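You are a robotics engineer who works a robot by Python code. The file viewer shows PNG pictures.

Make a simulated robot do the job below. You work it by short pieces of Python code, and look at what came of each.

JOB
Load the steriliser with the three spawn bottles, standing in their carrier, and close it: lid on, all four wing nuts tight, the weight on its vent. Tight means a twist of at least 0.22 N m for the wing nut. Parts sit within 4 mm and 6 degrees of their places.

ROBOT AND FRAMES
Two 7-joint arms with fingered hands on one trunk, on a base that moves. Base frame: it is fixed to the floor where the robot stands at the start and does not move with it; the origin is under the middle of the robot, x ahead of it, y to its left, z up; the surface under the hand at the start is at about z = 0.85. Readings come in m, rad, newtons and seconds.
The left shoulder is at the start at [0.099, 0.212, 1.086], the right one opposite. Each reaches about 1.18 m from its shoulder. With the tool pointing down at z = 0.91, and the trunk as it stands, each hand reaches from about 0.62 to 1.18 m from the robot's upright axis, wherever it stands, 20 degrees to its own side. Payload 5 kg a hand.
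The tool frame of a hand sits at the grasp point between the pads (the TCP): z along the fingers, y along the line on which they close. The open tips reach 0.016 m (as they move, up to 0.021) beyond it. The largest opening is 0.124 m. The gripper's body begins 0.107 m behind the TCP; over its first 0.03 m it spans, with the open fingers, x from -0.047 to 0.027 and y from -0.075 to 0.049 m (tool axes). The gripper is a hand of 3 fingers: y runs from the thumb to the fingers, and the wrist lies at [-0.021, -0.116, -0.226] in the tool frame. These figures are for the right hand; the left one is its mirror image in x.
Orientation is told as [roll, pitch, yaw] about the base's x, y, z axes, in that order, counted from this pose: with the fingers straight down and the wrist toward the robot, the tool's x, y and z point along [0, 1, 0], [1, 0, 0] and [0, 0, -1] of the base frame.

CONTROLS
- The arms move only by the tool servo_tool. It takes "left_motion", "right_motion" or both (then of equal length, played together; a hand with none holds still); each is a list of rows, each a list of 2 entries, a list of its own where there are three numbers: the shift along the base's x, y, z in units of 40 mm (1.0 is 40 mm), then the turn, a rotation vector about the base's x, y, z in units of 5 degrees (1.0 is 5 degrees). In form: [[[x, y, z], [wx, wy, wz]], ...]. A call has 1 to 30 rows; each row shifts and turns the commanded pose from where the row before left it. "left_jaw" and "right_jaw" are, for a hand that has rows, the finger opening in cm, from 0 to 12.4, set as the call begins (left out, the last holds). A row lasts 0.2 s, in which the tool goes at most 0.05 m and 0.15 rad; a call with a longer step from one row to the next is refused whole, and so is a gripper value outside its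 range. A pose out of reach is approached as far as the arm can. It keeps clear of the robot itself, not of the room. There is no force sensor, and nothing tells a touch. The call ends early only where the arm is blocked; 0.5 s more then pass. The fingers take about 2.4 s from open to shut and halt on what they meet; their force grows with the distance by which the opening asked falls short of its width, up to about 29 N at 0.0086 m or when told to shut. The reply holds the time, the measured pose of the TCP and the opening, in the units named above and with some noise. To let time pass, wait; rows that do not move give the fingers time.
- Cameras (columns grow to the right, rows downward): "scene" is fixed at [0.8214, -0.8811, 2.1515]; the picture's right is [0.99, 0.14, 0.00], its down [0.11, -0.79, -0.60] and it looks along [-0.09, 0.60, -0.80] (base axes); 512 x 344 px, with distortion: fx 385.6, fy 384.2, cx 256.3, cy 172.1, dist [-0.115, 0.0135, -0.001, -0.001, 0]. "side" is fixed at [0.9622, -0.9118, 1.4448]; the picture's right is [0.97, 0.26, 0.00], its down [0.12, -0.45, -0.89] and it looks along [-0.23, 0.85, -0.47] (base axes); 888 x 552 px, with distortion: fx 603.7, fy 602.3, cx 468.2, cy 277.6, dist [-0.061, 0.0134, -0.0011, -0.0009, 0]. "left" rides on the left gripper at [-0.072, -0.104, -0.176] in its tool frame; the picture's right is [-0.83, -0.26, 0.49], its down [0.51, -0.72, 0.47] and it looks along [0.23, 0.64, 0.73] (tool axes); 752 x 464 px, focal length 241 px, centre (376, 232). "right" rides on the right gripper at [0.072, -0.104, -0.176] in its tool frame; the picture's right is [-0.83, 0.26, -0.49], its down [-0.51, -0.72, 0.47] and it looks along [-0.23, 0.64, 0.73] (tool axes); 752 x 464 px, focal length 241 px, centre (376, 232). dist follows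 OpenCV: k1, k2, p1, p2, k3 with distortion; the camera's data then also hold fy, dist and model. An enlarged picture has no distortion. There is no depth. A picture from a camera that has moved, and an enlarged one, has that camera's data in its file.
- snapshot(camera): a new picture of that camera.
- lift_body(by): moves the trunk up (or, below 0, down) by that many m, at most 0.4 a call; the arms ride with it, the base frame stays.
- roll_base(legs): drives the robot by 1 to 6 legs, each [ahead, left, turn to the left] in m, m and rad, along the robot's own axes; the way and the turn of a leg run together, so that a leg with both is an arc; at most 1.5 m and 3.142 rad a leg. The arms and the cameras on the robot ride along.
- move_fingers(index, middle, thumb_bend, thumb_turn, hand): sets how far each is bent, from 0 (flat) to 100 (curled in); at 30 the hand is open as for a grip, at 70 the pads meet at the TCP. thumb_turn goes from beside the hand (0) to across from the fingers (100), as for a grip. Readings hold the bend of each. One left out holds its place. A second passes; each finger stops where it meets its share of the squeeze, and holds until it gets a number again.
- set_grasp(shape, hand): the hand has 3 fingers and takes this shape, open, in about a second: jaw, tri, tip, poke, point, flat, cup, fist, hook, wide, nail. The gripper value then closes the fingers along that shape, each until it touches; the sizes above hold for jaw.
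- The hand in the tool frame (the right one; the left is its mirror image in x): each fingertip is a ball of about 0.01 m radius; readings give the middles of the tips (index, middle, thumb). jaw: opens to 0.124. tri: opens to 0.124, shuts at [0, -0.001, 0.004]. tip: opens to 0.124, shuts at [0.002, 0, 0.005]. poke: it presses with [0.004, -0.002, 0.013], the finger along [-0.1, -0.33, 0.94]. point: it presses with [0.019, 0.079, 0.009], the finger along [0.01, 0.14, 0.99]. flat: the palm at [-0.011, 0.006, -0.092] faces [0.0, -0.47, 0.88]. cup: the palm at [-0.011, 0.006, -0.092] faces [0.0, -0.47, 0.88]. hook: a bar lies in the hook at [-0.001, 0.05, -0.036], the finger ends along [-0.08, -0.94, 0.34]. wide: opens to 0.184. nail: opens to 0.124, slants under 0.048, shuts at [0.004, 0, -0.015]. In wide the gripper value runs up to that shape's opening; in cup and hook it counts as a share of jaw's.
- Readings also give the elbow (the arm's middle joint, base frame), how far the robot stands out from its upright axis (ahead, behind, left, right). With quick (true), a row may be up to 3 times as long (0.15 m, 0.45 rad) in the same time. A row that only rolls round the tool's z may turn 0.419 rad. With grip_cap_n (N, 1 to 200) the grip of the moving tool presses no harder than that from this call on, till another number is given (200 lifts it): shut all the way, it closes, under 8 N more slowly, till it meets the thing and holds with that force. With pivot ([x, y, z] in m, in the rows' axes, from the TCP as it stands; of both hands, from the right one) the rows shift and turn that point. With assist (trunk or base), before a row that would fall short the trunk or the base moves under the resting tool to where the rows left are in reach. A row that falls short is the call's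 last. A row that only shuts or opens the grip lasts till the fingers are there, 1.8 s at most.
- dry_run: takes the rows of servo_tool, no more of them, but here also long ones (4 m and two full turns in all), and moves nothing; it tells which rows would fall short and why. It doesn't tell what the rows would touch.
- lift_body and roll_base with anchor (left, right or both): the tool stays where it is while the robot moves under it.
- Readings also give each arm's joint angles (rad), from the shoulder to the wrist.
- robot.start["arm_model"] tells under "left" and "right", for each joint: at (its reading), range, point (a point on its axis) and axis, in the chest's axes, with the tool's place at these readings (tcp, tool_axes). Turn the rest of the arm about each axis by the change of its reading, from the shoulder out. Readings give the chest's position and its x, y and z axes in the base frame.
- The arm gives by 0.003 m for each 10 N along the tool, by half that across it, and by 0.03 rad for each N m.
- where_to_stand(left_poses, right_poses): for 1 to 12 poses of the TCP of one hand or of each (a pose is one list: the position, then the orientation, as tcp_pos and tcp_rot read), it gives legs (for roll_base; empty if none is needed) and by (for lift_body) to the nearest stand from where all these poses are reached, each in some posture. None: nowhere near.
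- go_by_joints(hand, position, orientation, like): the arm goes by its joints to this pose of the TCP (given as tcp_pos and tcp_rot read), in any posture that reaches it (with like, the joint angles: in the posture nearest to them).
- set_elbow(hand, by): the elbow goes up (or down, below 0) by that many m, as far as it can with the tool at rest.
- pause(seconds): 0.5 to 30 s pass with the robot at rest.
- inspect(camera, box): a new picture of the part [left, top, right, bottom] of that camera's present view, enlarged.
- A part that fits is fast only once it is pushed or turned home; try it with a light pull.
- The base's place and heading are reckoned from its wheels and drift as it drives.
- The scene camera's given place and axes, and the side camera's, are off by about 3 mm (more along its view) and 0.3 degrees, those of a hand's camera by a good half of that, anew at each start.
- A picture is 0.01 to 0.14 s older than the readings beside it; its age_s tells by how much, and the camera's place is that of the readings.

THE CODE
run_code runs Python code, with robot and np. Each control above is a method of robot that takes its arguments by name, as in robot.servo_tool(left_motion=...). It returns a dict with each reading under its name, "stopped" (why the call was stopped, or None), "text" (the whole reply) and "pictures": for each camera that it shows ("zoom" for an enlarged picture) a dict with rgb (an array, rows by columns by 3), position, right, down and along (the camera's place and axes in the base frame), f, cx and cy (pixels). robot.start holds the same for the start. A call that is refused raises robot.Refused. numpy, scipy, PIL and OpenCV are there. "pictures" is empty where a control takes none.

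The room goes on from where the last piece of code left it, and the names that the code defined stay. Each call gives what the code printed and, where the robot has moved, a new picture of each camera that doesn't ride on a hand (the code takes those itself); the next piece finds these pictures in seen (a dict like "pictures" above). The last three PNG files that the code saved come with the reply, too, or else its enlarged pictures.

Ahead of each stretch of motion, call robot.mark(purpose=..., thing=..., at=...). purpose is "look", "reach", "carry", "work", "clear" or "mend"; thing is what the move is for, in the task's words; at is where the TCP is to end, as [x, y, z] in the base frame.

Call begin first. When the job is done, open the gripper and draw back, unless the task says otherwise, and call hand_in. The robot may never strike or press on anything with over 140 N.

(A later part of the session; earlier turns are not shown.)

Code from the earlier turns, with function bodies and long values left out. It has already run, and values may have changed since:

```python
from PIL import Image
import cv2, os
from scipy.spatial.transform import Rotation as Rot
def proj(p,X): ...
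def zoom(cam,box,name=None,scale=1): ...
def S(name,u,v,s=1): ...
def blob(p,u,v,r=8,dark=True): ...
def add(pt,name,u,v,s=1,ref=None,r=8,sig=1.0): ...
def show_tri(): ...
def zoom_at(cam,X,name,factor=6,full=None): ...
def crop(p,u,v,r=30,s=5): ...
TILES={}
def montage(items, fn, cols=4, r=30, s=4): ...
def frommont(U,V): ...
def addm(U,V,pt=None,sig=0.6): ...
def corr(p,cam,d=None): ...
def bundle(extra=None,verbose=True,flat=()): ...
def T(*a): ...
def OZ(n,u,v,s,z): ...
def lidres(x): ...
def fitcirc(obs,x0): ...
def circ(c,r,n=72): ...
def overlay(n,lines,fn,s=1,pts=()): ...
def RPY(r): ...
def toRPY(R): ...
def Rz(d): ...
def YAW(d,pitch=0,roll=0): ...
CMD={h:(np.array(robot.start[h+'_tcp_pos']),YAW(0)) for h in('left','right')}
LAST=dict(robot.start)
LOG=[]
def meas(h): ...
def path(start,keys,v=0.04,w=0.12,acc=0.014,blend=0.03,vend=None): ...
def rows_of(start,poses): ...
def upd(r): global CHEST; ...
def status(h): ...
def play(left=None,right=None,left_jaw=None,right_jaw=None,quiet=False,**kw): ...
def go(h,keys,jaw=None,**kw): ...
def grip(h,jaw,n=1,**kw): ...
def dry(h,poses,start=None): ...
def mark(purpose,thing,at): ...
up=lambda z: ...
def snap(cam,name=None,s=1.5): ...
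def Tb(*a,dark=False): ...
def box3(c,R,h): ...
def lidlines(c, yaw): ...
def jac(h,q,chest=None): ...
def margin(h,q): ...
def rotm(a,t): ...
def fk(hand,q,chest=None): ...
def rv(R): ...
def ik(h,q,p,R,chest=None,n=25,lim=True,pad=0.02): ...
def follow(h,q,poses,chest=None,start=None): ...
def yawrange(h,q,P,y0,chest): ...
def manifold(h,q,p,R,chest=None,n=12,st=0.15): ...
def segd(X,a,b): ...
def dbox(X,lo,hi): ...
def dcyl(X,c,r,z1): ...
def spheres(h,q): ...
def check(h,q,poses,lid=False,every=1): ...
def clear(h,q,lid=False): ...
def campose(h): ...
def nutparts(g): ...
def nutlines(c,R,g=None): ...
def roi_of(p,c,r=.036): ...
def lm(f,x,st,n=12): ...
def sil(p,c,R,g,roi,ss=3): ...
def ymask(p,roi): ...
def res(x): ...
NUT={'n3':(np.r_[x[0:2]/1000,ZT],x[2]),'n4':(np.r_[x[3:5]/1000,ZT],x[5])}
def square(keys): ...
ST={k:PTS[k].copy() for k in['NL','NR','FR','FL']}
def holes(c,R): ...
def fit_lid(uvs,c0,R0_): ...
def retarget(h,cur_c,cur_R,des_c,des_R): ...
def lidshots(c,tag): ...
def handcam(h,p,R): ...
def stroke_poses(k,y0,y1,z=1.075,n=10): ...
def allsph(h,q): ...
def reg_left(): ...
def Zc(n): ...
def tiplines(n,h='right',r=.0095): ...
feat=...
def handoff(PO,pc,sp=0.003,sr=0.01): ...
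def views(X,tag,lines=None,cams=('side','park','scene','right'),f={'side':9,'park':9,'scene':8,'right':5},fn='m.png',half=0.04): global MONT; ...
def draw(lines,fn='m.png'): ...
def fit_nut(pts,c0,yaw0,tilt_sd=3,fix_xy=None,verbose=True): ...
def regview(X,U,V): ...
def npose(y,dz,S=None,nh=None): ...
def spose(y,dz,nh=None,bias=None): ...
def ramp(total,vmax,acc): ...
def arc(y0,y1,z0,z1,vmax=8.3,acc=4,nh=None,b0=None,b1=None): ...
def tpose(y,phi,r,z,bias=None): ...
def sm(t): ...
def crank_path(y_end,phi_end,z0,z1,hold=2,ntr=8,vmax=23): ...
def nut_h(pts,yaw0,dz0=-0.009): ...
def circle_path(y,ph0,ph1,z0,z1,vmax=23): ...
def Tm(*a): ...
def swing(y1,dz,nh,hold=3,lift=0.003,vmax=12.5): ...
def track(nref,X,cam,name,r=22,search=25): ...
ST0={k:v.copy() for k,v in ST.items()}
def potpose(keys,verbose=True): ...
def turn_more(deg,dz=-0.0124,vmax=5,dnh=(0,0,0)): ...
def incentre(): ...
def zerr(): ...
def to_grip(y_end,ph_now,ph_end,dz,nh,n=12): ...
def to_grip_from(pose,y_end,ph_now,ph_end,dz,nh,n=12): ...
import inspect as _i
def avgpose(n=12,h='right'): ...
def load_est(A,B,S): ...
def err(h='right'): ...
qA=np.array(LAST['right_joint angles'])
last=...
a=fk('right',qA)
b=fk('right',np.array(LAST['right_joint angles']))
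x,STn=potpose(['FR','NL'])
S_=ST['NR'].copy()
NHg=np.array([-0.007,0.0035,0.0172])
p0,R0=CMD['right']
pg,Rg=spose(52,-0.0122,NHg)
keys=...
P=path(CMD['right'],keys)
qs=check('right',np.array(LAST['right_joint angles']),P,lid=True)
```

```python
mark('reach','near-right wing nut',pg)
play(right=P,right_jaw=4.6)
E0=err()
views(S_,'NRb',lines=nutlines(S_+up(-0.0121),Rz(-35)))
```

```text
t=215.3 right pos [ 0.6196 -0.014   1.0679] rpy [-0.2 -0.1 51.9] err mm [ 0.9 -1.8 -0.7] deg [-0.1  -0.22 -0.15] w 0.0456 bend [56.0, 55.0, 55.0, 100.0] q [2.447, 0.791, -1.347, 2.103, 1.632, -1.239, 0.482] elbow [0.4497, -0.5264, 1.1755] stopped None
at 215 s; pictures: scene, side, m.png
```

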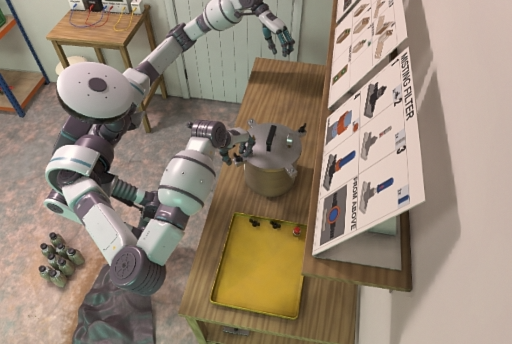

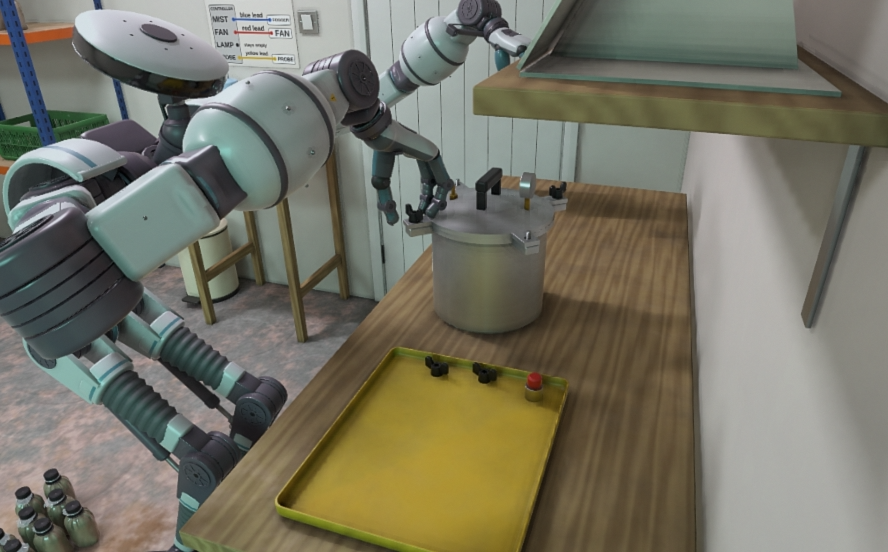

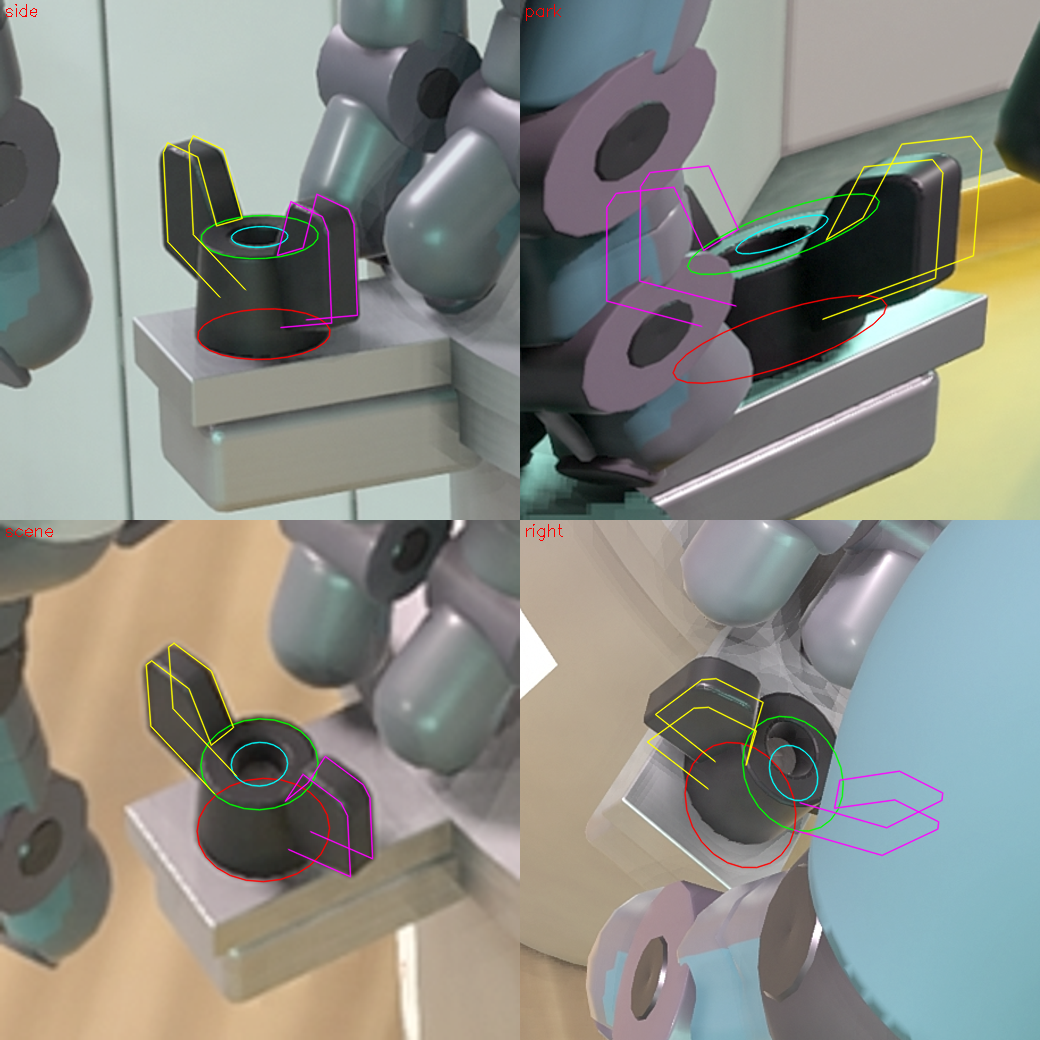

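```python
mark('work','near-right wing nut',CMD['right'][0])
grip('right',0,grip_cap_n=200); load_est(err(),E0,S_); print(LAST['right_fingertips'])
turn_more(80,dz=-0.0122,dnh=(-0.001,0.0005,0))
views(S_,'NRc',lines=nutlines(S_+up(-0.0123),Rz(-95)))
```

```text
t=218.2 right pos [ 0.6197 -0.0114  1.0678] rpy [ 0.2 -0.1 52. ] err mm [ 1.   0.8 -0.8] deg [0.19 0.15 0.02] w 0.0073 bend [70.0, 66.0, 69.0, 100.0] q [2.443, 0.791, -1.346, 2.103, 1.634, -1.236, 0.482] elbow [0.4485, -0.529, 1.1736] stopped None
spring-back mm [ 0.1  2.6 -0.1] deg [0.28 0.36 0.17] F [ 0.7 17.3 -0.3] Mz tcp 0.1 Mz stud -0.034
[[0.0027, 0.0091, 0.0049], [-0.0145, 0.0182, 0.0031], [-0.002, -0.01, 0.0018]]
t=222.2 right pos [ 0.6307 -0.0057  1.0698] rpy [  0.3  -0.2 -27.4] err mm [ 4.1 -0.9  1.2] deg [ 0.15 -0.34  0.56] w 0.0073 bend [72.0, 61.0, 69.0, 100.0] q [2.66, 0.508, -1.546, 2.091, 1.442, -1.871, 1.974] elbow [0.4904, -0.4135, 1.2728] stopped None
[[0.01, 0.003, 0.0031], [-0.0161, 0.0233, 0.0051], [-0.0054, -0.0099, 0.0018]] nh [-0.007   0.0035  0.0172]
at 222 s; pictures: scene, side, m.png
```

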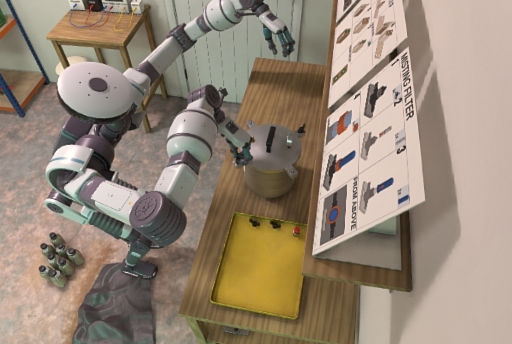

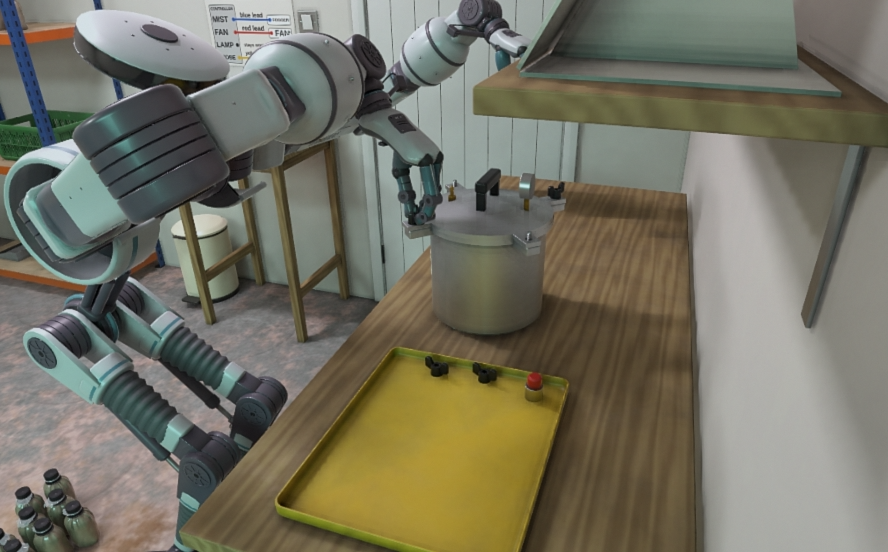

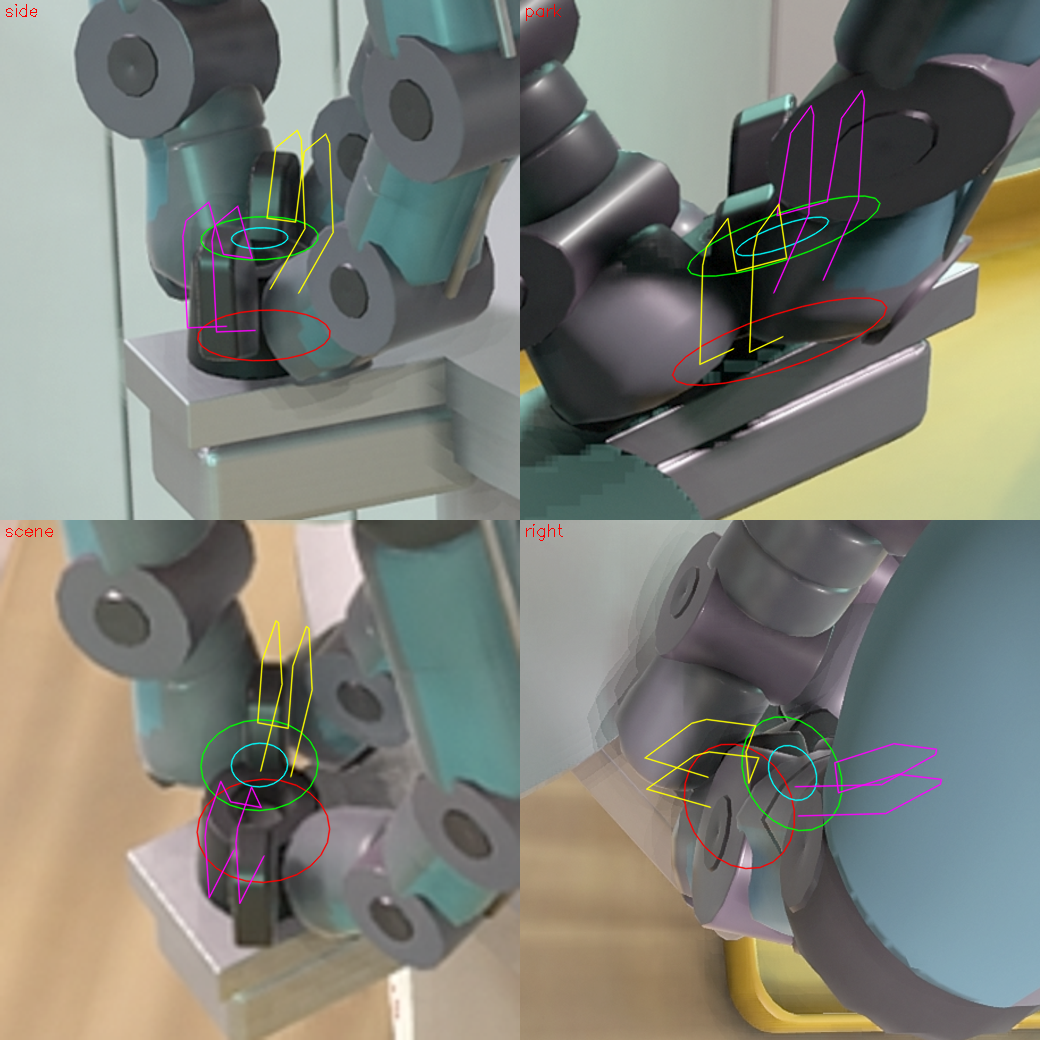

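```python
x,STn=potpose(['FR','NL'])
print(STn)
views(STn['NR'],'NRd',lines=nutlines(STn['NR']+up(-0.0123),Rz(-78)))
```

```text
pot shift mm,deg [ 0.5464 -6.6757  2.5433] res 0.2 4
{'NL': array([0.6447, 0.1779, 1.0635]), 'NR': array([ 0.6302, -0.0233,  1.0636]), 'FR': array([ 0.8311, -0.0373,  1.0636]), 'FL': array([0.8454, 0.1634, 1.0636])}
at 222 s; pictures: m.png
```

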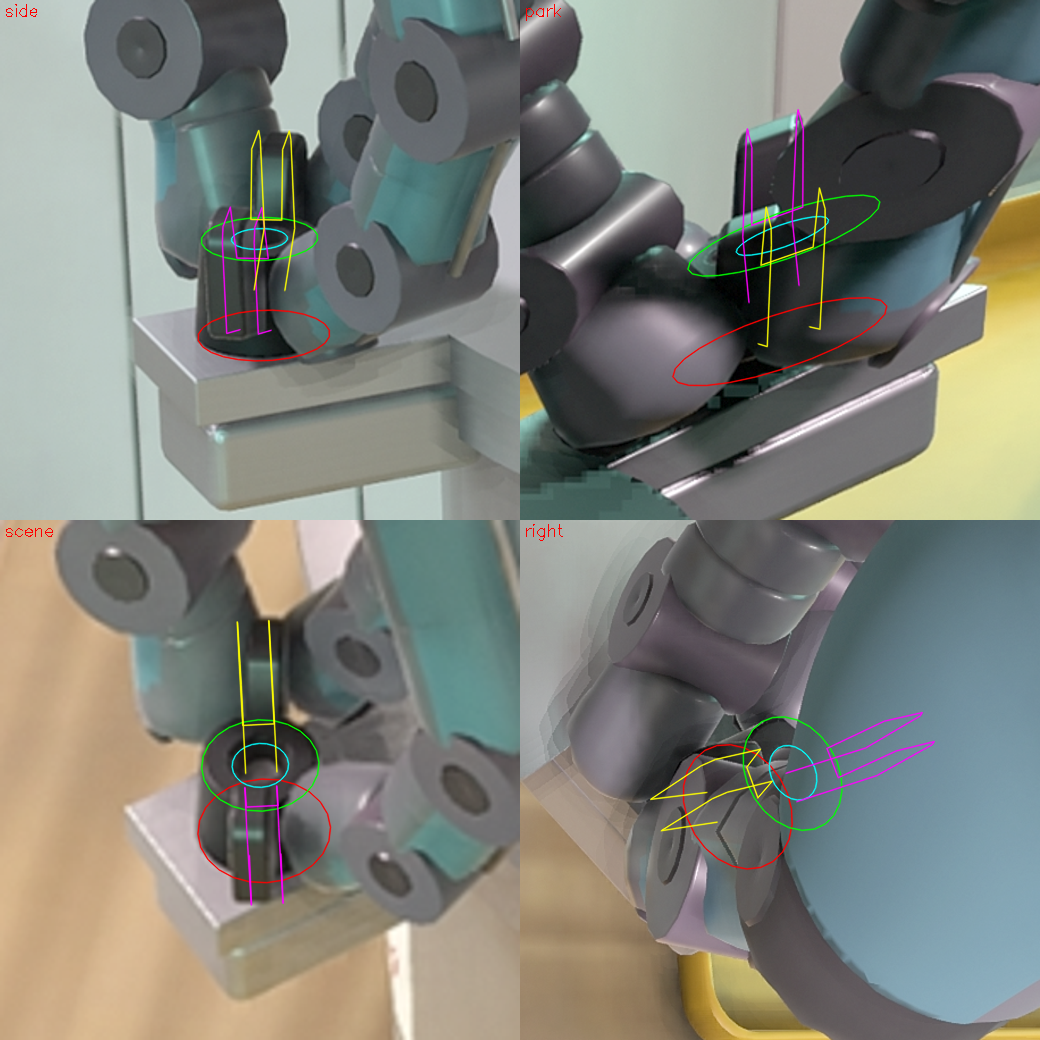

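```python
ST.update(STn); S_=ST['NR'].copy(); BIAS=np.array([0.0013,-0.005,0.])
nh=np.array([-0.012,0.006,0.0172])
p,R=CMD['right']; y0=np.degrees(toRPY(R)[2]); d0=p-spose(y0,-0.0122,nh)[0]; print(d0)
fr=ramp(35,5,3); a=[]
for i,f in enumerate(fr):
    q,Rq=spose(y0-35*f,-0.0122,nh); a.append((q+d0*(1-sm(min(1,(i+1)/3))),Rq))
play(right=a+[a[-1]]); print(LAST['right_fingertips']); A=err()
x,STn=potpose(['FR','NL'])
views(STn['NR'],'NRe',lines=nutlines(STn['NR']+up(-0.0123),Rz(-115)))
```

```text
[-0.0026  0.0001  0.    ]
t=224.3 right pos [ 0.6371 -0.0084  1.069 ] rpy [  0.2  -0.5 -61.9] err mm [ 0.2 -0.9  0.4] deg [-0.33 -0.36  1.12] w 0.0073 bend [72.0, 62.0, 69.0, 100.0] q [2.777, 0.368, -1.728, 1.916, 1.712, -1.993, 2.494] elbow [0.4918, -0.349, 1.3265] stopped None
[[0.01, 0.003, 0.0031], [-0.0175, 0.0231, 0.005], [-0.0051, -0.0093, 0.0024]]
lost FR side 0.62
pot shift mm,deg [ 0.2745 -6.8963  1.7132] res 0.1 3
at 225 s; pictures: scene, side, m.png
```

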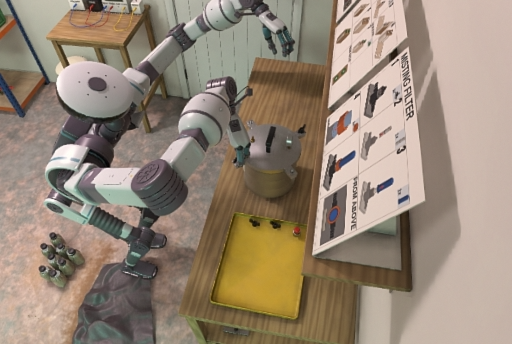

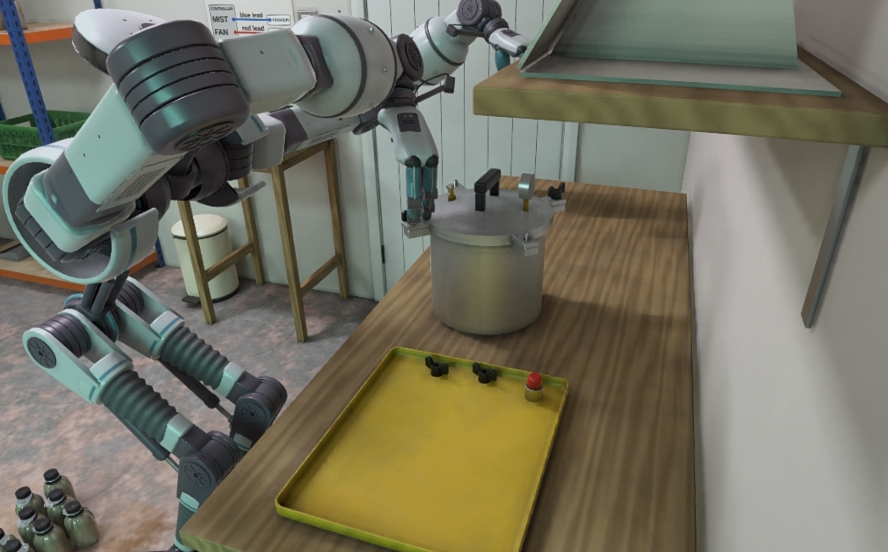

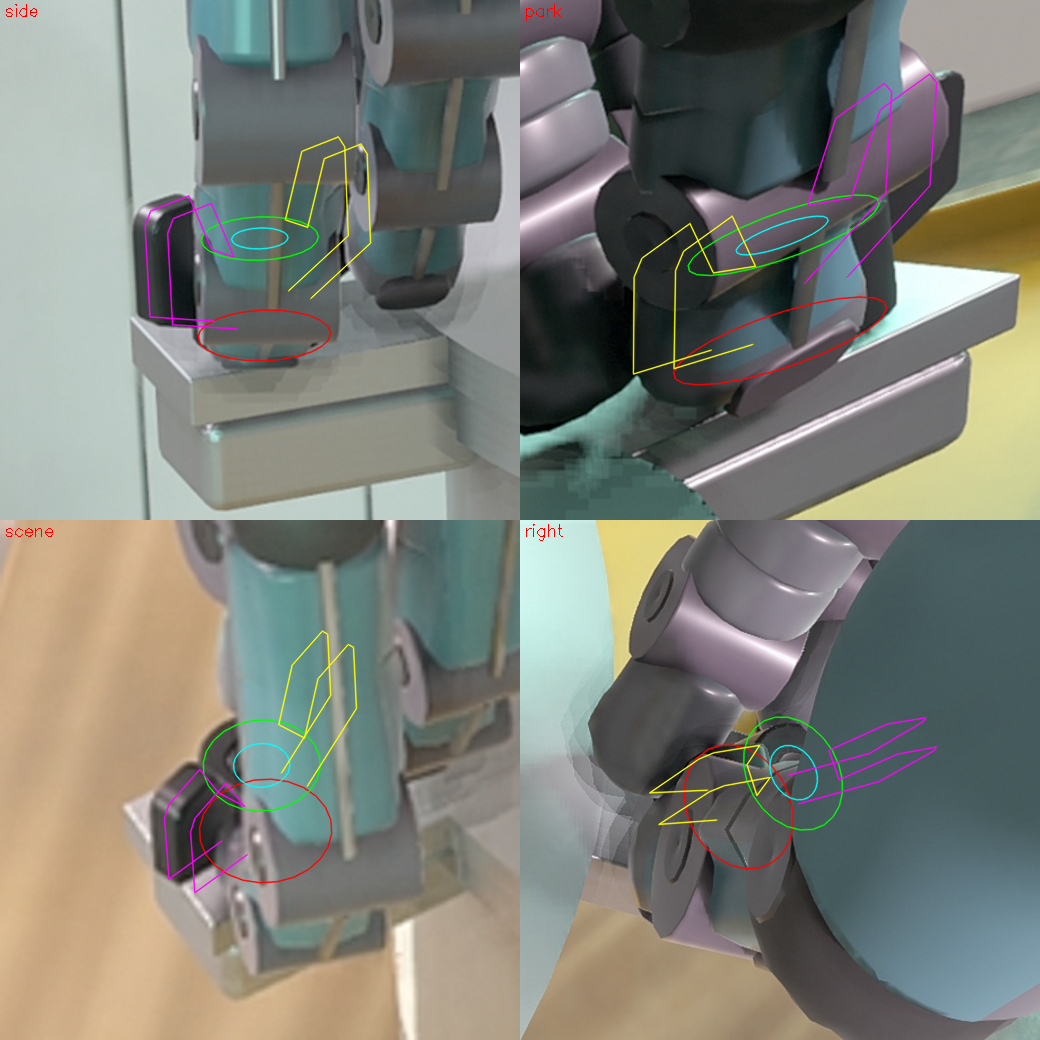

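```python
mark('clear','near-right wing nut',CMD['right'][0]+up(0.05))
grip('right',5.0)
load_est(A,err(),S_)
x,STn=potpose(['FR','NL']); ST.update(STn)
views(ST['FL'],'FLe',cams=('side','park'),lines=nutlines(ST['FL']+up(-0.0125),Rz(-121)),fn='a.png')
views(ST['FR'],'FRb',cams=('side','scene'),fn='b.png')
views(ST['NR'],'NRf',lines=nutlines(ST['NR']+up(-0.0124),Rz(-122)))
```

```text
t=226.6 right pos [ 0.6382 -0.0077  1.0662] rpy [ -0.1  -0.1 -62.6] err mm [ 1.3 -0.2 -2.4] deg [-0.08  0.02  0.38] w 0.0543 bend [54.0, 50.0, 53.0, 100.0] q [2.775, 0.367, -1.73, 1.911, 1.721, -1.997, 2.505] elbow [0.4881, -0.3498, 1.3238] stopped None
spring-back mm [-1.1 -0.7  2.8] deg [-0.25 -0.39  0.75] F [-7.3 -4.7  9.3] Mz tcp 0.434 Mz stud 0.476
lost FR side 0.56
pot shift mm,deg [ 0.4675 -7.1433  1.4581] res 0.17 3
at 227 s; pictures: scene, side, a.png, b.png, m.png
```

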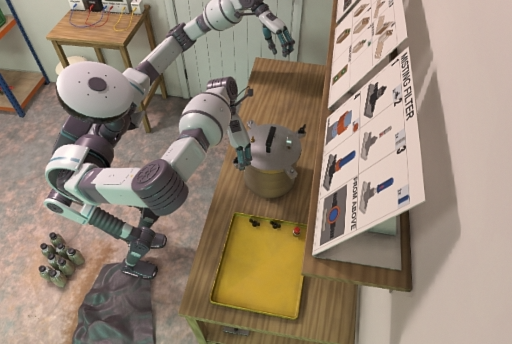

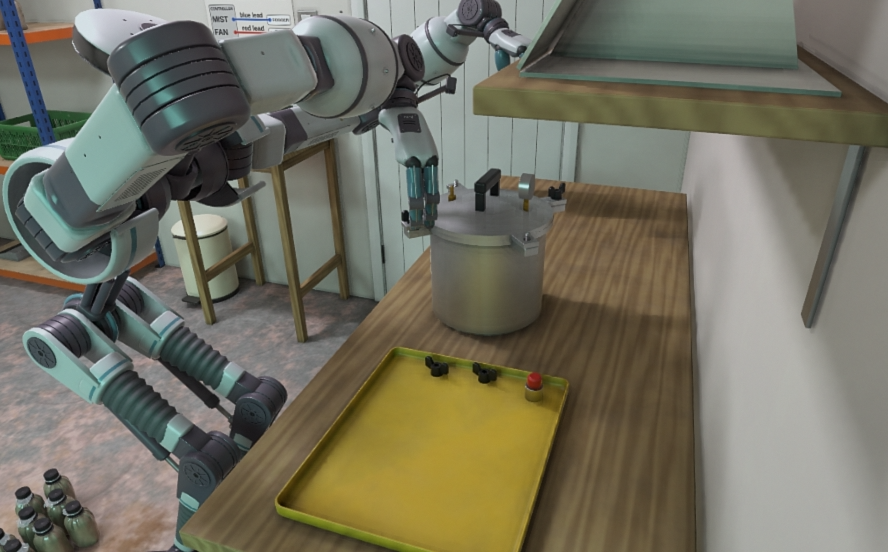

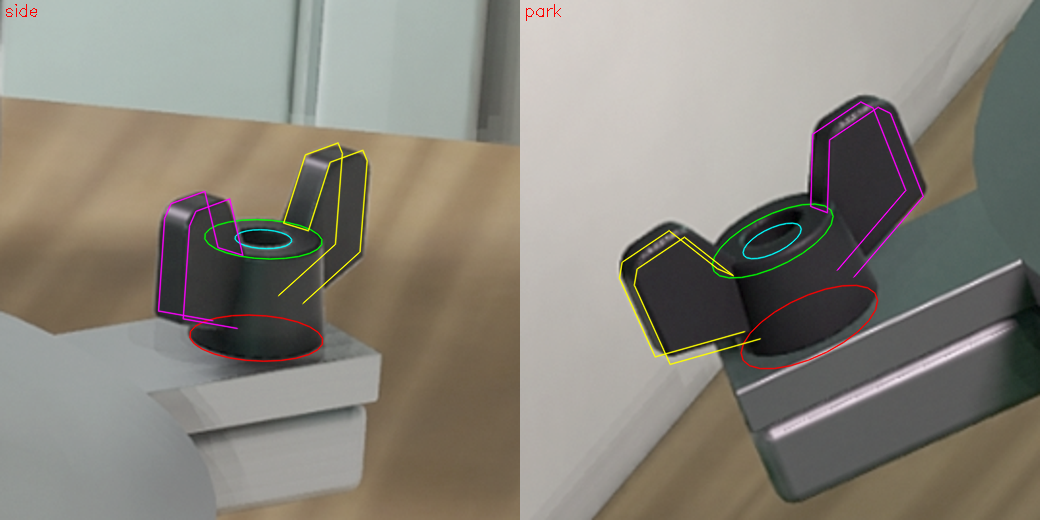

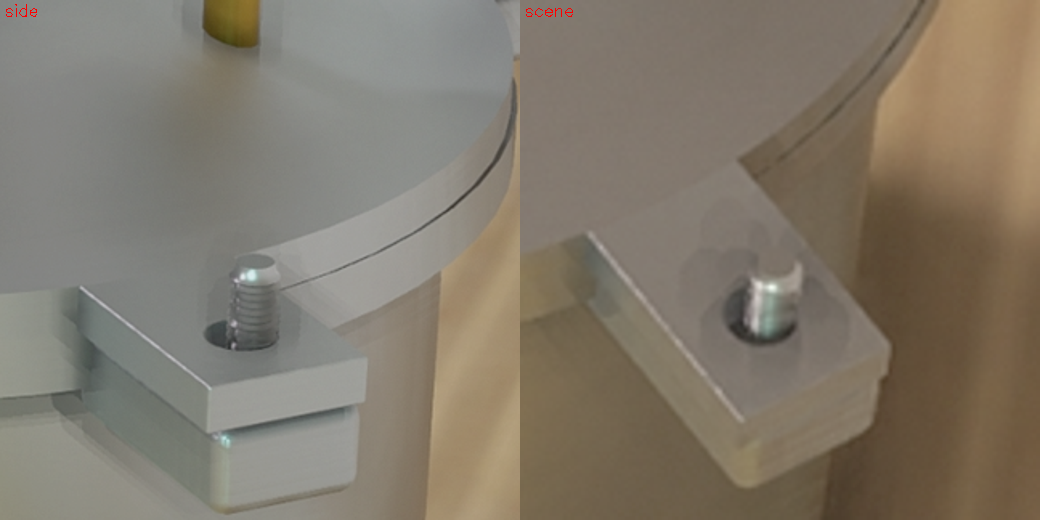

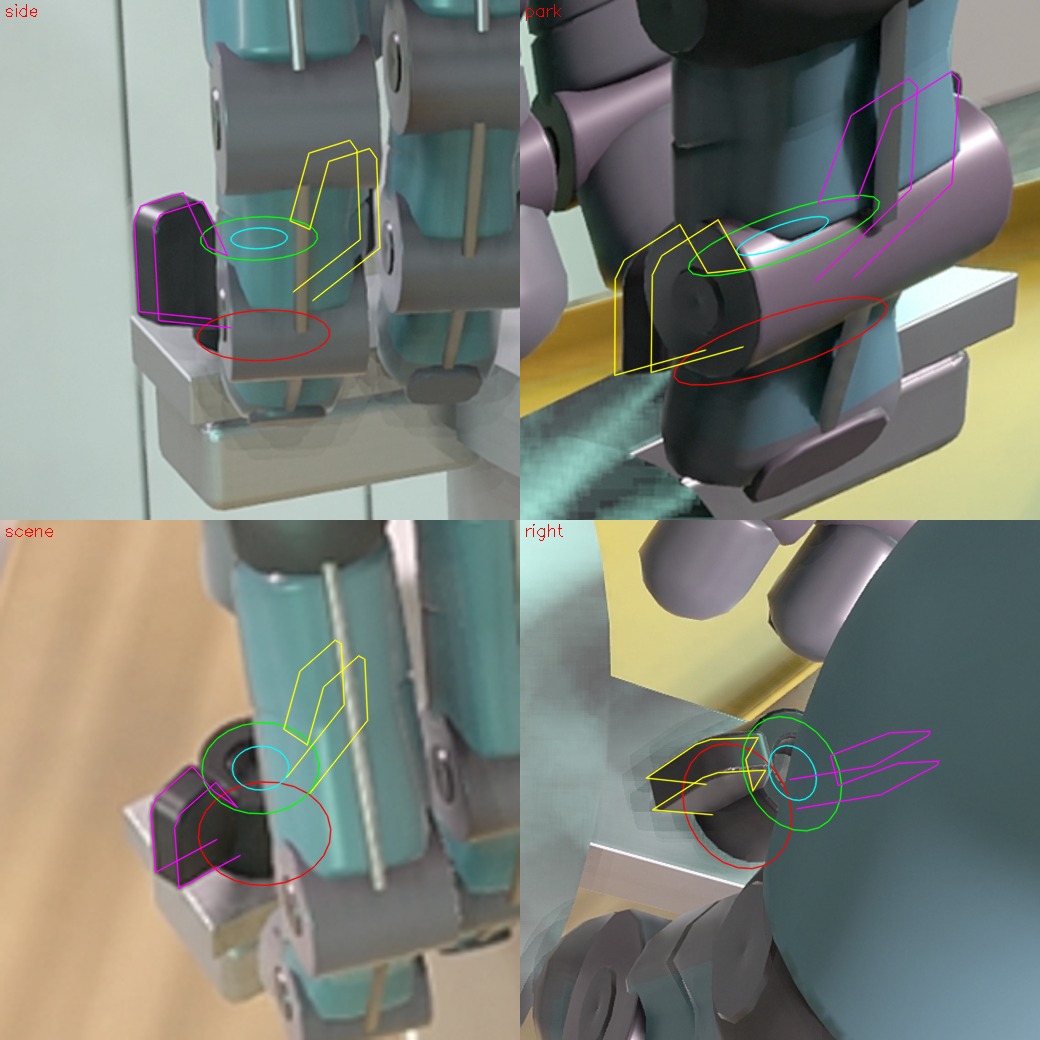

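```python
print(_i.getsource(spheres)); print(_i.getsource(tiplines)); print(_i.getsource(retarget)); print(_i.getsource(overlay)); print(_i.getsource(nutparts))
p,R=meas('right'); CAM=np.array([0.072,-0.104,-0.176]); pc=p+R@CAM; print(pc)
def box(c,R,h):
    s=np.array([[-1,-1,-1],[1,-1,-1],[1,1,-1],[-1,1,-1],[-1,-1,-1],[-1,-1,1],[1,-1,1],[1,1,1],[-1,1,1],[-1,-1,1]]); return c+(s*h)@R.T
views(pc,'cam',cams=('side','park','scene'),half=0.07,lines=[circ(pc,.02,24),np.array([pc-up(.02),pc+up(.02)])],fn='a.png')
views((NUT['n1']+NUT['n2'])/2 if len(NUT['n1'])==3 else None,'tray',cams=('side','scene'),half=0.08,lines=nutlines(NUT['n1'],Rz(-18))+nutlines(NUT['n2'],Rz(-18.5)),fn='b.png')
print(NUT,feat.keys())
```

```text
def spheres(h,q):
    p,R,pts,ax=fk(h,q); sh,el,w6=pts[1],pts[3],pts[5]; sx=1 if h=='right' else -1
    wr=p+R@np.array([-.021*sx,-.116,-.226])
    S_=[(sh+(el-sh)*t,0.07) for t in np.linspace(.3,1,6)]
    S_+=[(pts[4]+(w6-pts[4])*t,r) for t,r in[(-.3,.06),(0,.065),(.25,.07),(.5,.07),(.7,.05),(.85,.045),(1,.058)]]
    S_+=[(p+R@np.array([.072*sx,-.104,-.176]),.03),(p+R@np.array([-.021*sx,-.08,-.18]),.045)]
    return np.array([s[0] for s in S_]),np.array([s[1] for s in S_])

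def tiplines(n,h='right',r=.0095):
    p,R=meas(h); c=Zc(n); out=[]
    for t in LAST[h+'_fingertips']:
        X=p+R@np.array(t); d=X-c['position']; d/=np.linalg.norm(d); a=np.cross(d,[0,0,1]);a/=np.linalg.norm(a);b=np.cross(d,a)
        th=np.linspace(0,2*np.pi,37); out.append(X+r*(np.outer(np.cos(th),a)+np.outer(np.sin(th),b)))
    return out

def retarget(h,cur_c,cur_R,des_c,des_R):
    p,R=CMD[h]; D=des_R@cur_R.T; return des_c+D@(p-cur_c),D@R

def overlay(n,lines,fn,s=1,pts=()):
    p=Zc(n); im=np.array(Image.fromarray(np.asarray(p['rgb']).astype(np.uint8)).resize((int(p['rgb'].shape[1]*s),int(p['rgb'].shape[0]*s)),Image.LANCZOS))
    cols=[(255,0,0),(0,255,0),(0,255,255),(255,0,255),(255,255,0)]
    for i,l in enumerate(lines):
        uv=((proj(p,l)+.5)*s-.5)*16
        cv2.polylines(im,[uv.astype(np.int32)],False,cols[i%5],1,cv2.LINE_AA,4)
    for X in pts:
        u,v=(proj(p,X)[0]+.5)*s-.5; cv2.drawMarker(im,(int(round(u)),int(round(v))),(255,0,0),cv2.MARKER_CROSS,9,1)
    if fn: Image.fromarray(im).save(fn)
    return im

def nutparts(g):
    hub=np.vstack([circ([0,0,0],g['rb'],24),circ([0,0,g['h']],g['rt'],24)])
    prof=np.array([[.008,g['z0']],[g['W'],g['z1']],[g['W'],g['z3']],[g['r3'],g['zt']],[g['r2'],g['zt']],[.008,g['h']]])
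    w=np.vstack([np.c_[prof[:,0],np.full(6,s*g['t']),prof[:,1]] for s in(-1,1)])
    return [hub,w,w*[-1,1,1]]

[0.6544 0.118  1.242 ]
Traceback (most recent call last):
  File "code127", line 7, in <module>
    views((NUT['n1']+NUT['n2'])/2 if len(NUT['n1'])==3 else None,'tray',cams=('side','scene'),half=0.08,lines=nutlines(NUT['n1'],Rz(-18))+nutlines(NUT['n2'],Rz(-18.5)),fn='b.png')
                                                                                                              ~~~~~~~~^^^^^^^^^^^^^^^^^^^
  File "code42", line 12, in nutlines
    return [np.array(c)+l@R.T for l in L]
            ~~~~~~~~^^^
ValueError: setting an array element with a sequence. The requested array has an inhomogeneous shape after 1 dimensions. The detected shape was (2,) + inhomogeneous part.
at 227 s; pictures: a.png
```

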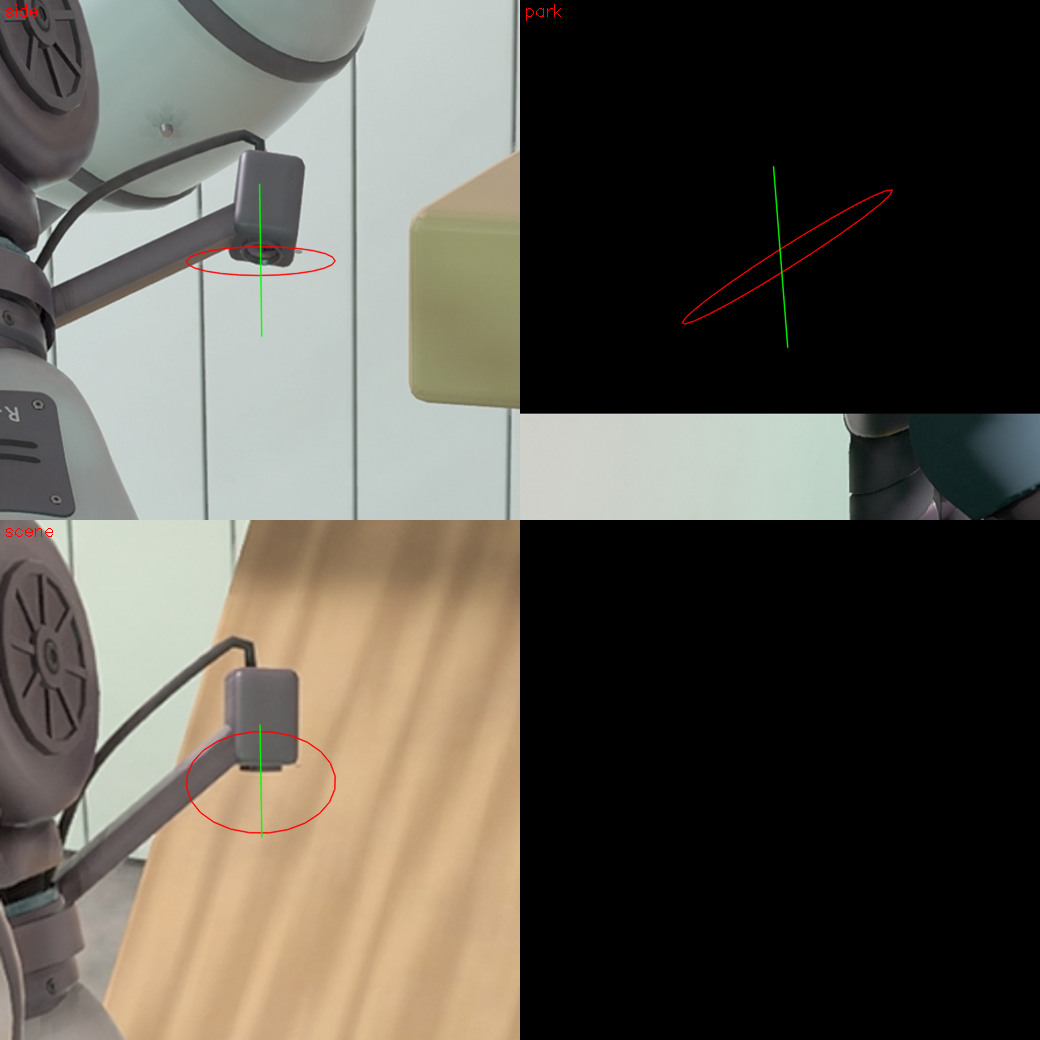

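```python
print(NUT)
N1,N2=NUT['n1'][0],NUT['n2'][0]
views((N1+N2)/2,'tray',cams=('side','scene'),half=0.075,lines=nutlines(N1,Rz(-18))+nutlines(N2,Rz(-18.5)),fn='b.png')
PC=np.mean([ST[k] for k in ST],0); print(PC,ST)
def potpts():
    P=[]
    for k,wing in(('NR',-122),('FL',-121),('FR',None),('NL',None)):
        u=(ST[k]-PC);u[2]=0;u/=np.linalg.norm(u); v=np.cross([0,0,1],u)
        for a in np.linspace(-.03,.016,12):
            for b in np.linspace(-.016,.016,7):
                for z in(1.03,1.04,1.051): P.append(np.r_[(ST[k]+a*u+b*v)[:2],z])
        if wing is not None: P+=list(np.vstack(nutlines(ST[k]+up(-.0124),Rz(wing))))
    for z in np.linspace(.85,1.051,21): P+=list(circ(np.r_[PC[:2],z],.118 if z>1.025 else .112,120))
    return np.array(P)
PP=potpts()
def camclear(p,R):
    c=np.array([p+R@(CAM-t*np.array([-.23,.64,.73])) for t in(0,.01,.02,.03)]); return np.linalg.norm(c[:,None]-PP[None],axis=2).min()-0.013
for N,n in((N1,'n1'),(N2,'n2')):
    for y in(-18,-14,-10,-5,0):
        R=YAW(y); p=N+up(0.019)-R@np.array([-.004,.009,0])
        print(n,y,p,[round(camclear(p+up(dz),R),3) for dz in(0,.01,.02,.03,.05)])
```

```text
{'n3': (array([ 0.8821, -0.269 ,  0.8508]), np.float64(-32.053433001558304)), 'n4': (array([ 0.669 , -0.4433,  0.8508]), np.float64(-9.106865901589112)), 'n1': (array([ 0.7096, -0.1611,  0.8508]), np.float64(-17.959722909615298)), 'n2': (array([ 0.7881, -0.1576,  0.8508]), np.float64(-18.48056594814792))}
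[0.7378 0.0697 1.0636] {'NL': array([0.6466, 0.1792, 1.0635]), 'NR': array([ 0.6284, -0.0217,  1.0636]), 'FR': array([ 0.8289, -0.0395,  1.0636]), 'FL': array([0.8471, 0.1608, 1.0636])}
n1 -18 [ 0.7023 -0.1545  0.8698] [np.float64(-0.007), np.float64(-0.006), np.float64(-0.005), np.float64(-0.002), np.float64(0.011)]
n1 -14 [ 0.7018 -0.155   0.8698] [np.float64(0.003), np.float64(0.003), np.float64(0.003), np.float64(0.005), np.float64(0.014)]
n1 -10 [ 0.7014 -0.1556  0.8698] [np.float64(0.013), np.float64(0.013), np.float64(0.013), np.float64(0.013), np.float64(0.02)]
n1 -5 [ 0.701  -0.1563  0.8698] [np.float64(0.026), np.float64(0.025), np.float64(0.025), np.float64(0.025), np.float64(0.03)]
n1 0 [ 0.7006 -0.1571  0.8698] [np.float64(0.038), np.float64(0.036), np.float64(0.037), np.float64(0.036), np.float64(0.04)]
n2 -18 [ 0.7808 -0.151   0.8698] [np.float64(-0.008), np.float64(-0.005), np.float64(0.003), np.float64(0.013), np.float64(0.032)]
n2 -14 [ 0.7803 -0.1515  0.8698] [np.float64(0.0), np.float64(0.002), np.float64(0.008), np.float64(0.016), np.float64(0.034)]
n2 -10 [ 0.7799 -0.1521  0.8698] [np.float64(0.009), np.float64(0.011), np.float64(0.015), np.float64(0.021), np.float64(0.038)]
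n2 -5 [ 0.7795 -0.1528  0.8698] [np.float64(0.021), np.float64(0.022), np.float64(0.024), np.float64(0.029), np.float64(0.043)]
n2 0 [ 0.7791 -0.1536  0.8698] [np.float64(0.033), np.float64(0.033), np.float64(0.035), np.float64(0.039), np.float64(0.051)]
at 227 s; pictures: b.png
```

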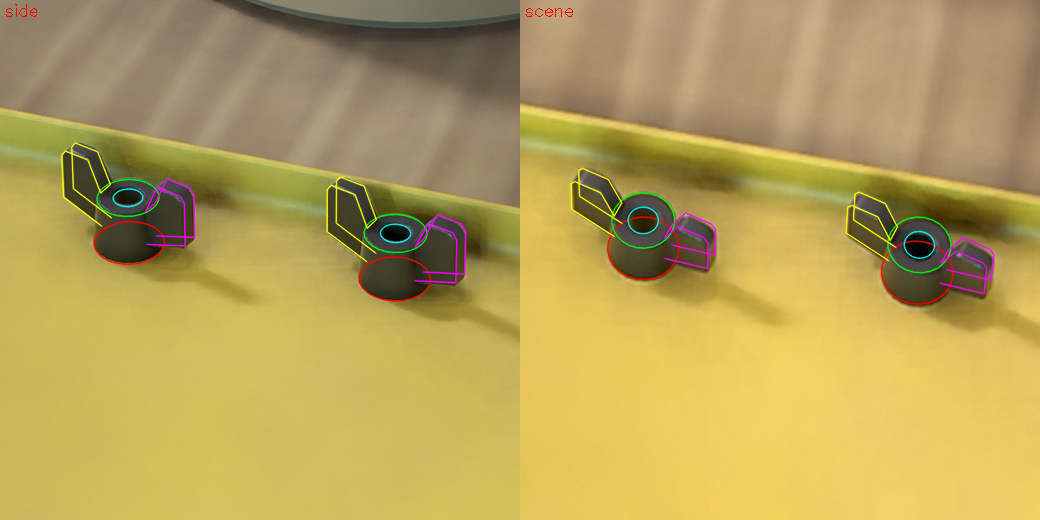

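```python
FM=np.array([-0.0038,0.0225,0.005])   # middle between the two finger balls when closed on the hub
def bpose(N,wing,yaw,pitch,roll,hb=0.0132,bias=np.zeros(3)):
    R=YAW(yaw,pitch,roll); u=Rz(wing)@[1,0,0]
    return N+0.0135*u+up(hb)-R@FM-bias,R
for N,n,w in((N1,'n1',-18),(N2,'n2',-18.5)):
    for y,pi,ro in((-12,0,5),(-11,3,5),(-12,3,6),(-11,3,6),(-12,3,7)):
        p,R=bpose(N,w,y,pi,ro); th=p+R@[0,-0.0228,0.004]
        print(n,y,pi,ro,p,[float(round(camclear(p+up(dz),R),3)) for dz in(0,.01,.02,.03,.05)],'thumb in nut frame',(Rz(-w)@(th-N)*1000).round(1))
pg,Rg=bpose(N1,-18,-12,3,6,bias=np.array([0.001,-0.002,-0.002]))
ph=pg+up(0.027)
p0,R0=CMD['right']
keys=[(p0+up(0.045),R0,0.03,0.02),(np.array([0.665,-0.11,1.115]),YAW(-35,0,3),0.045,0.04),(np.array([0.700,-0.175,1.0]),YAW(-12,3,6),0.045,0.04),(ph+up(0.03),Rg,0.035,0.02),(ph,Rg,0.02)]
P=path(CMD['right'],keys); print(len(P),ph)
qs=check('right',np.array(LAST['right_joint angles']),P+[(pg,Rg)],lid=False)
print([float(round(camclear(*x),3)) for x in P])
def tipclear(p,R,tips): 
    c=np.array([p+R@np.array(t) for t in tips]); return np.linalg.norm(c[:,None]-PP[None],axis=2).min()-0.0105
print([float(round(tipclear(*x,LAST['right_fingertips']),3)) for x in P])
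dry('right',P+[(pg,Rg)])
```

```text
n1 -12 0 5 [ 0.7011 -0.1573  0.8693] [0.026, 0.026, 0.026, 0.027, 0.035] thumb in nut frame [-31.9  -1.1  14.5]
n1 -11 3 5 [ 0.7013 -0.1577  0.8705] [0.026, 0.027, 0.029, 0.032, 0.041] thumb in nut frame [-31.8  -1.8  16.9]
n1 -12 3 6 [ 0.7014 -0.1575  0.8705] [0.027, 0.028, 0.03, 0.033, 0.042] thumb in nut frame [-31.8  -1.1  17. ]
n1 -11 3 6 [ 0.7013 -0.1578  0.8705] [0.03, 0.031, 0.032, 0.035, 0.044] thumb in nut frame [-31.8  -1.9  17. ]
n1 -12 3 7 [ 0.7014 -0.1576  0.8706] [0.031, 0.032, 0.034, 0.037, 0.045] thumb in nut frame [-31.8  -1.1  17. ]
n2 -12 0 5 [ 0.7796 -0.1539  0.8693] [0.023, 0.025, 0.029, 0.034, 0.049] thumb in nut frame [-31.9  -1.5  14.5]
n2 -11 3 5 [ 0.7798 -0.1544  0.8705] [0.025, 0.028, 0.033, 0.039, 0.055] thumb in nut frame [-31.8  -2.2  16.9]
n2 -12 3 6 [ 0.7799 -0.1541  0.8705] [0.027, 0.03, 0.035, 0.041, 0.056] thumb in nut frame [-31.8  -1.5  17. ]
n2 -11 3 6 [ 0.7797 -0.1545  0.8705] [0.029, 0.032, 0.036, 0.043, 0.058] thumb in nut frame [-31.8  -2.3  17. ]
n2 -12 3 7 [ 0.7799 -0.1542  0.8706] [0.03, 0.033, 0.038, 0.044, 0.059] thumb in nut frame [-31.8  -1.5  17. ]
14 [ 0.7004 -0.1555  0.8995]
right ik err 0.0002 margin 0.02 {'shelf': 0.226, 'table': 0.158, 'pot': 0.009} qend [ 2.4909  0.9305 -1.8622  2.1761  1.078  -1.2843  1.5922] elbow [ 0.4027 -0.575   1.1604]
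[0.191, 0.214, 0.227, 0.216, 0.209, 0.202, 0.181, 0.148, 0.12, 0.096, 0.066, 0.045, 0.034, 0.031]
[0.013, 0.019, 0.03, 0.025, 0.026, 0.041, 0.059, 0.079, 0.105, 0.114, 0.107, 0.101, 0.101, 0.101]
every row is in reach
right fingertips at the last pose, as now bent (base frame): [[0.737, -0.154, 0.866], [0.736, -0.179, 0.863], [0.666, -0.148, 0.87]]
at 227 s; pictures: scene, side
```

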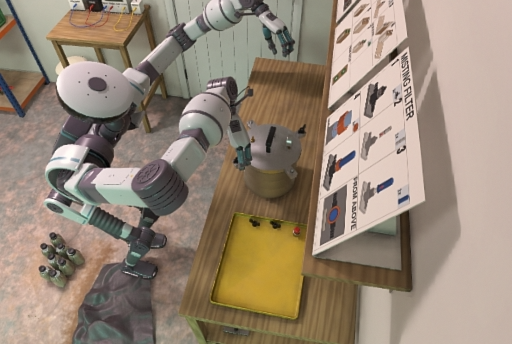

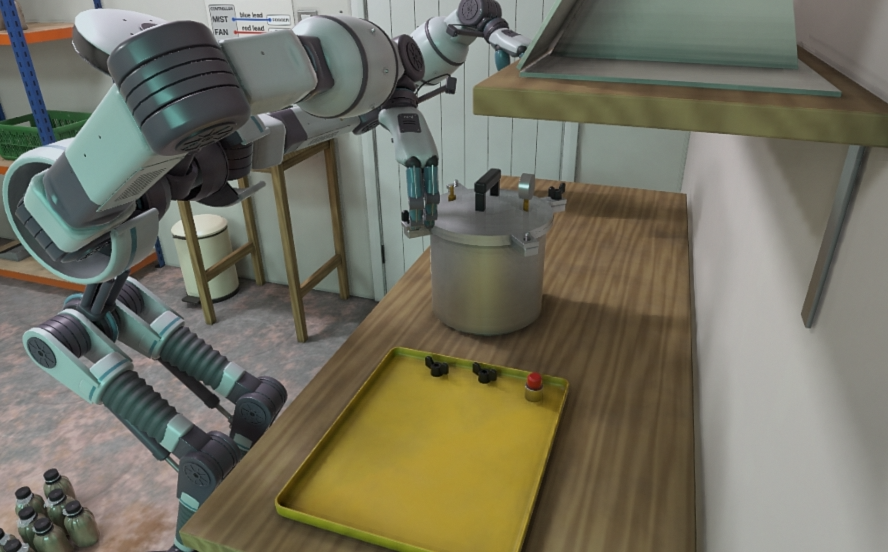

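```python
BO=(-12.5,0.5,4.5)
pg,Rg=bpose(N1,-18,*BO,bias=np.array([0.001,-0.002,-0.002])); ph=pg+up(0.026)
keys=[(p0+up(0.045),R0,0.028,0.02),(np.array([0.665,-0.11,1.115]),YAW(-35,0,2),0.042,0.04),(np.array([0.700,-0.175,1.0]),Rg,0.042,0.04),(ph+up(0.03),Rg,0.032,0.02),(ph,Rg,0.016)]
P=path(CMD['right'],keys); print(len(P),min(camclear(*x) for x in P+[(pg,Rg)]))
mark('reach','third wing nut',pg)
play(right=P,right_jaw=3.7)
print(LAST['right_fingertips'])
def balls(n,off=np.zeros(3),rs=(.0087,.0087,.0105),h='right'):
    p,R=meas(h); c=Zc(n); out=[]
    for t,r in zip(LAST[h+'_fingertips'],rs):
        X=p+off+R@np.array(t); d=X-c['position']; d/=np.linalg.norm(d); a=np.cross(d,[0,0,1]);a/=np.linalg.norm(a);b=np.cross(d,a)
        th=np.linspace(0,2*np.pi,37); out.append(X+r*(np.outer(np.cos(th),a)+np.outer(np.sin(th),b)))
    return out
def draw2(lines,off=np.zeros(3),fn='m.png'):
    im=MONT.copy(); cols=[(255,0,0),(0,255,0),(0,255,255),(255,0,255),(255,255,0)]
    for i,(cam,n,(x0,y0,s),ox,oy,w) in TILES.items():
        t=np.ascontiguousarray(im[oy:oy+w,ox:ox+w])
        for j,l in enumerate(list(lines)+balls(n,off*(cam!='right'))):
            uv=((proj(Zc(n),l)-[x0,y0]+.5)*s-.5)*16; cv2.polylines(t,[uv.astype(np.int32)],False,cols[j%5],1,cv2.LINE_AA,4)
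        cv2.putText(t,cam,(4,16),0,.55,(255,0,0),1); im[oy:oy+w,ox:ox+w]=t
    Image.fromarray(im).save(fn)
views(N1+up(0.028)+[-0.008,0.002,0],'n1h',cams=('side','scene','right'),half=0.048)
draw2(nutlines(N1,Rz(-18)))
```

```text
15 0.021208313825171236
t=230.0 right pos [ 0.7006 -0.1558  0.8965] rpy [  4.6   0.6 -12.6] err mm [ 0.3 -0.7 -1. ] deg [ 0.11  0.11 -0.11] w 0.0372 bend [58.0, 58.0, 58.0, 100.0] q [2.44, 0.932, -1.745, 2.192, 1.058, -1.389, 1.574] elbow [0.4076, -0.5732, 1.1455] stopped None
[[0.0086, 0.0274, 0.0051], [-0.0143, 0.0276, 0.0054], [-0.0005, -0.0294, 0.0023]]
at 230 s; pictures: scene, side, m.png
```

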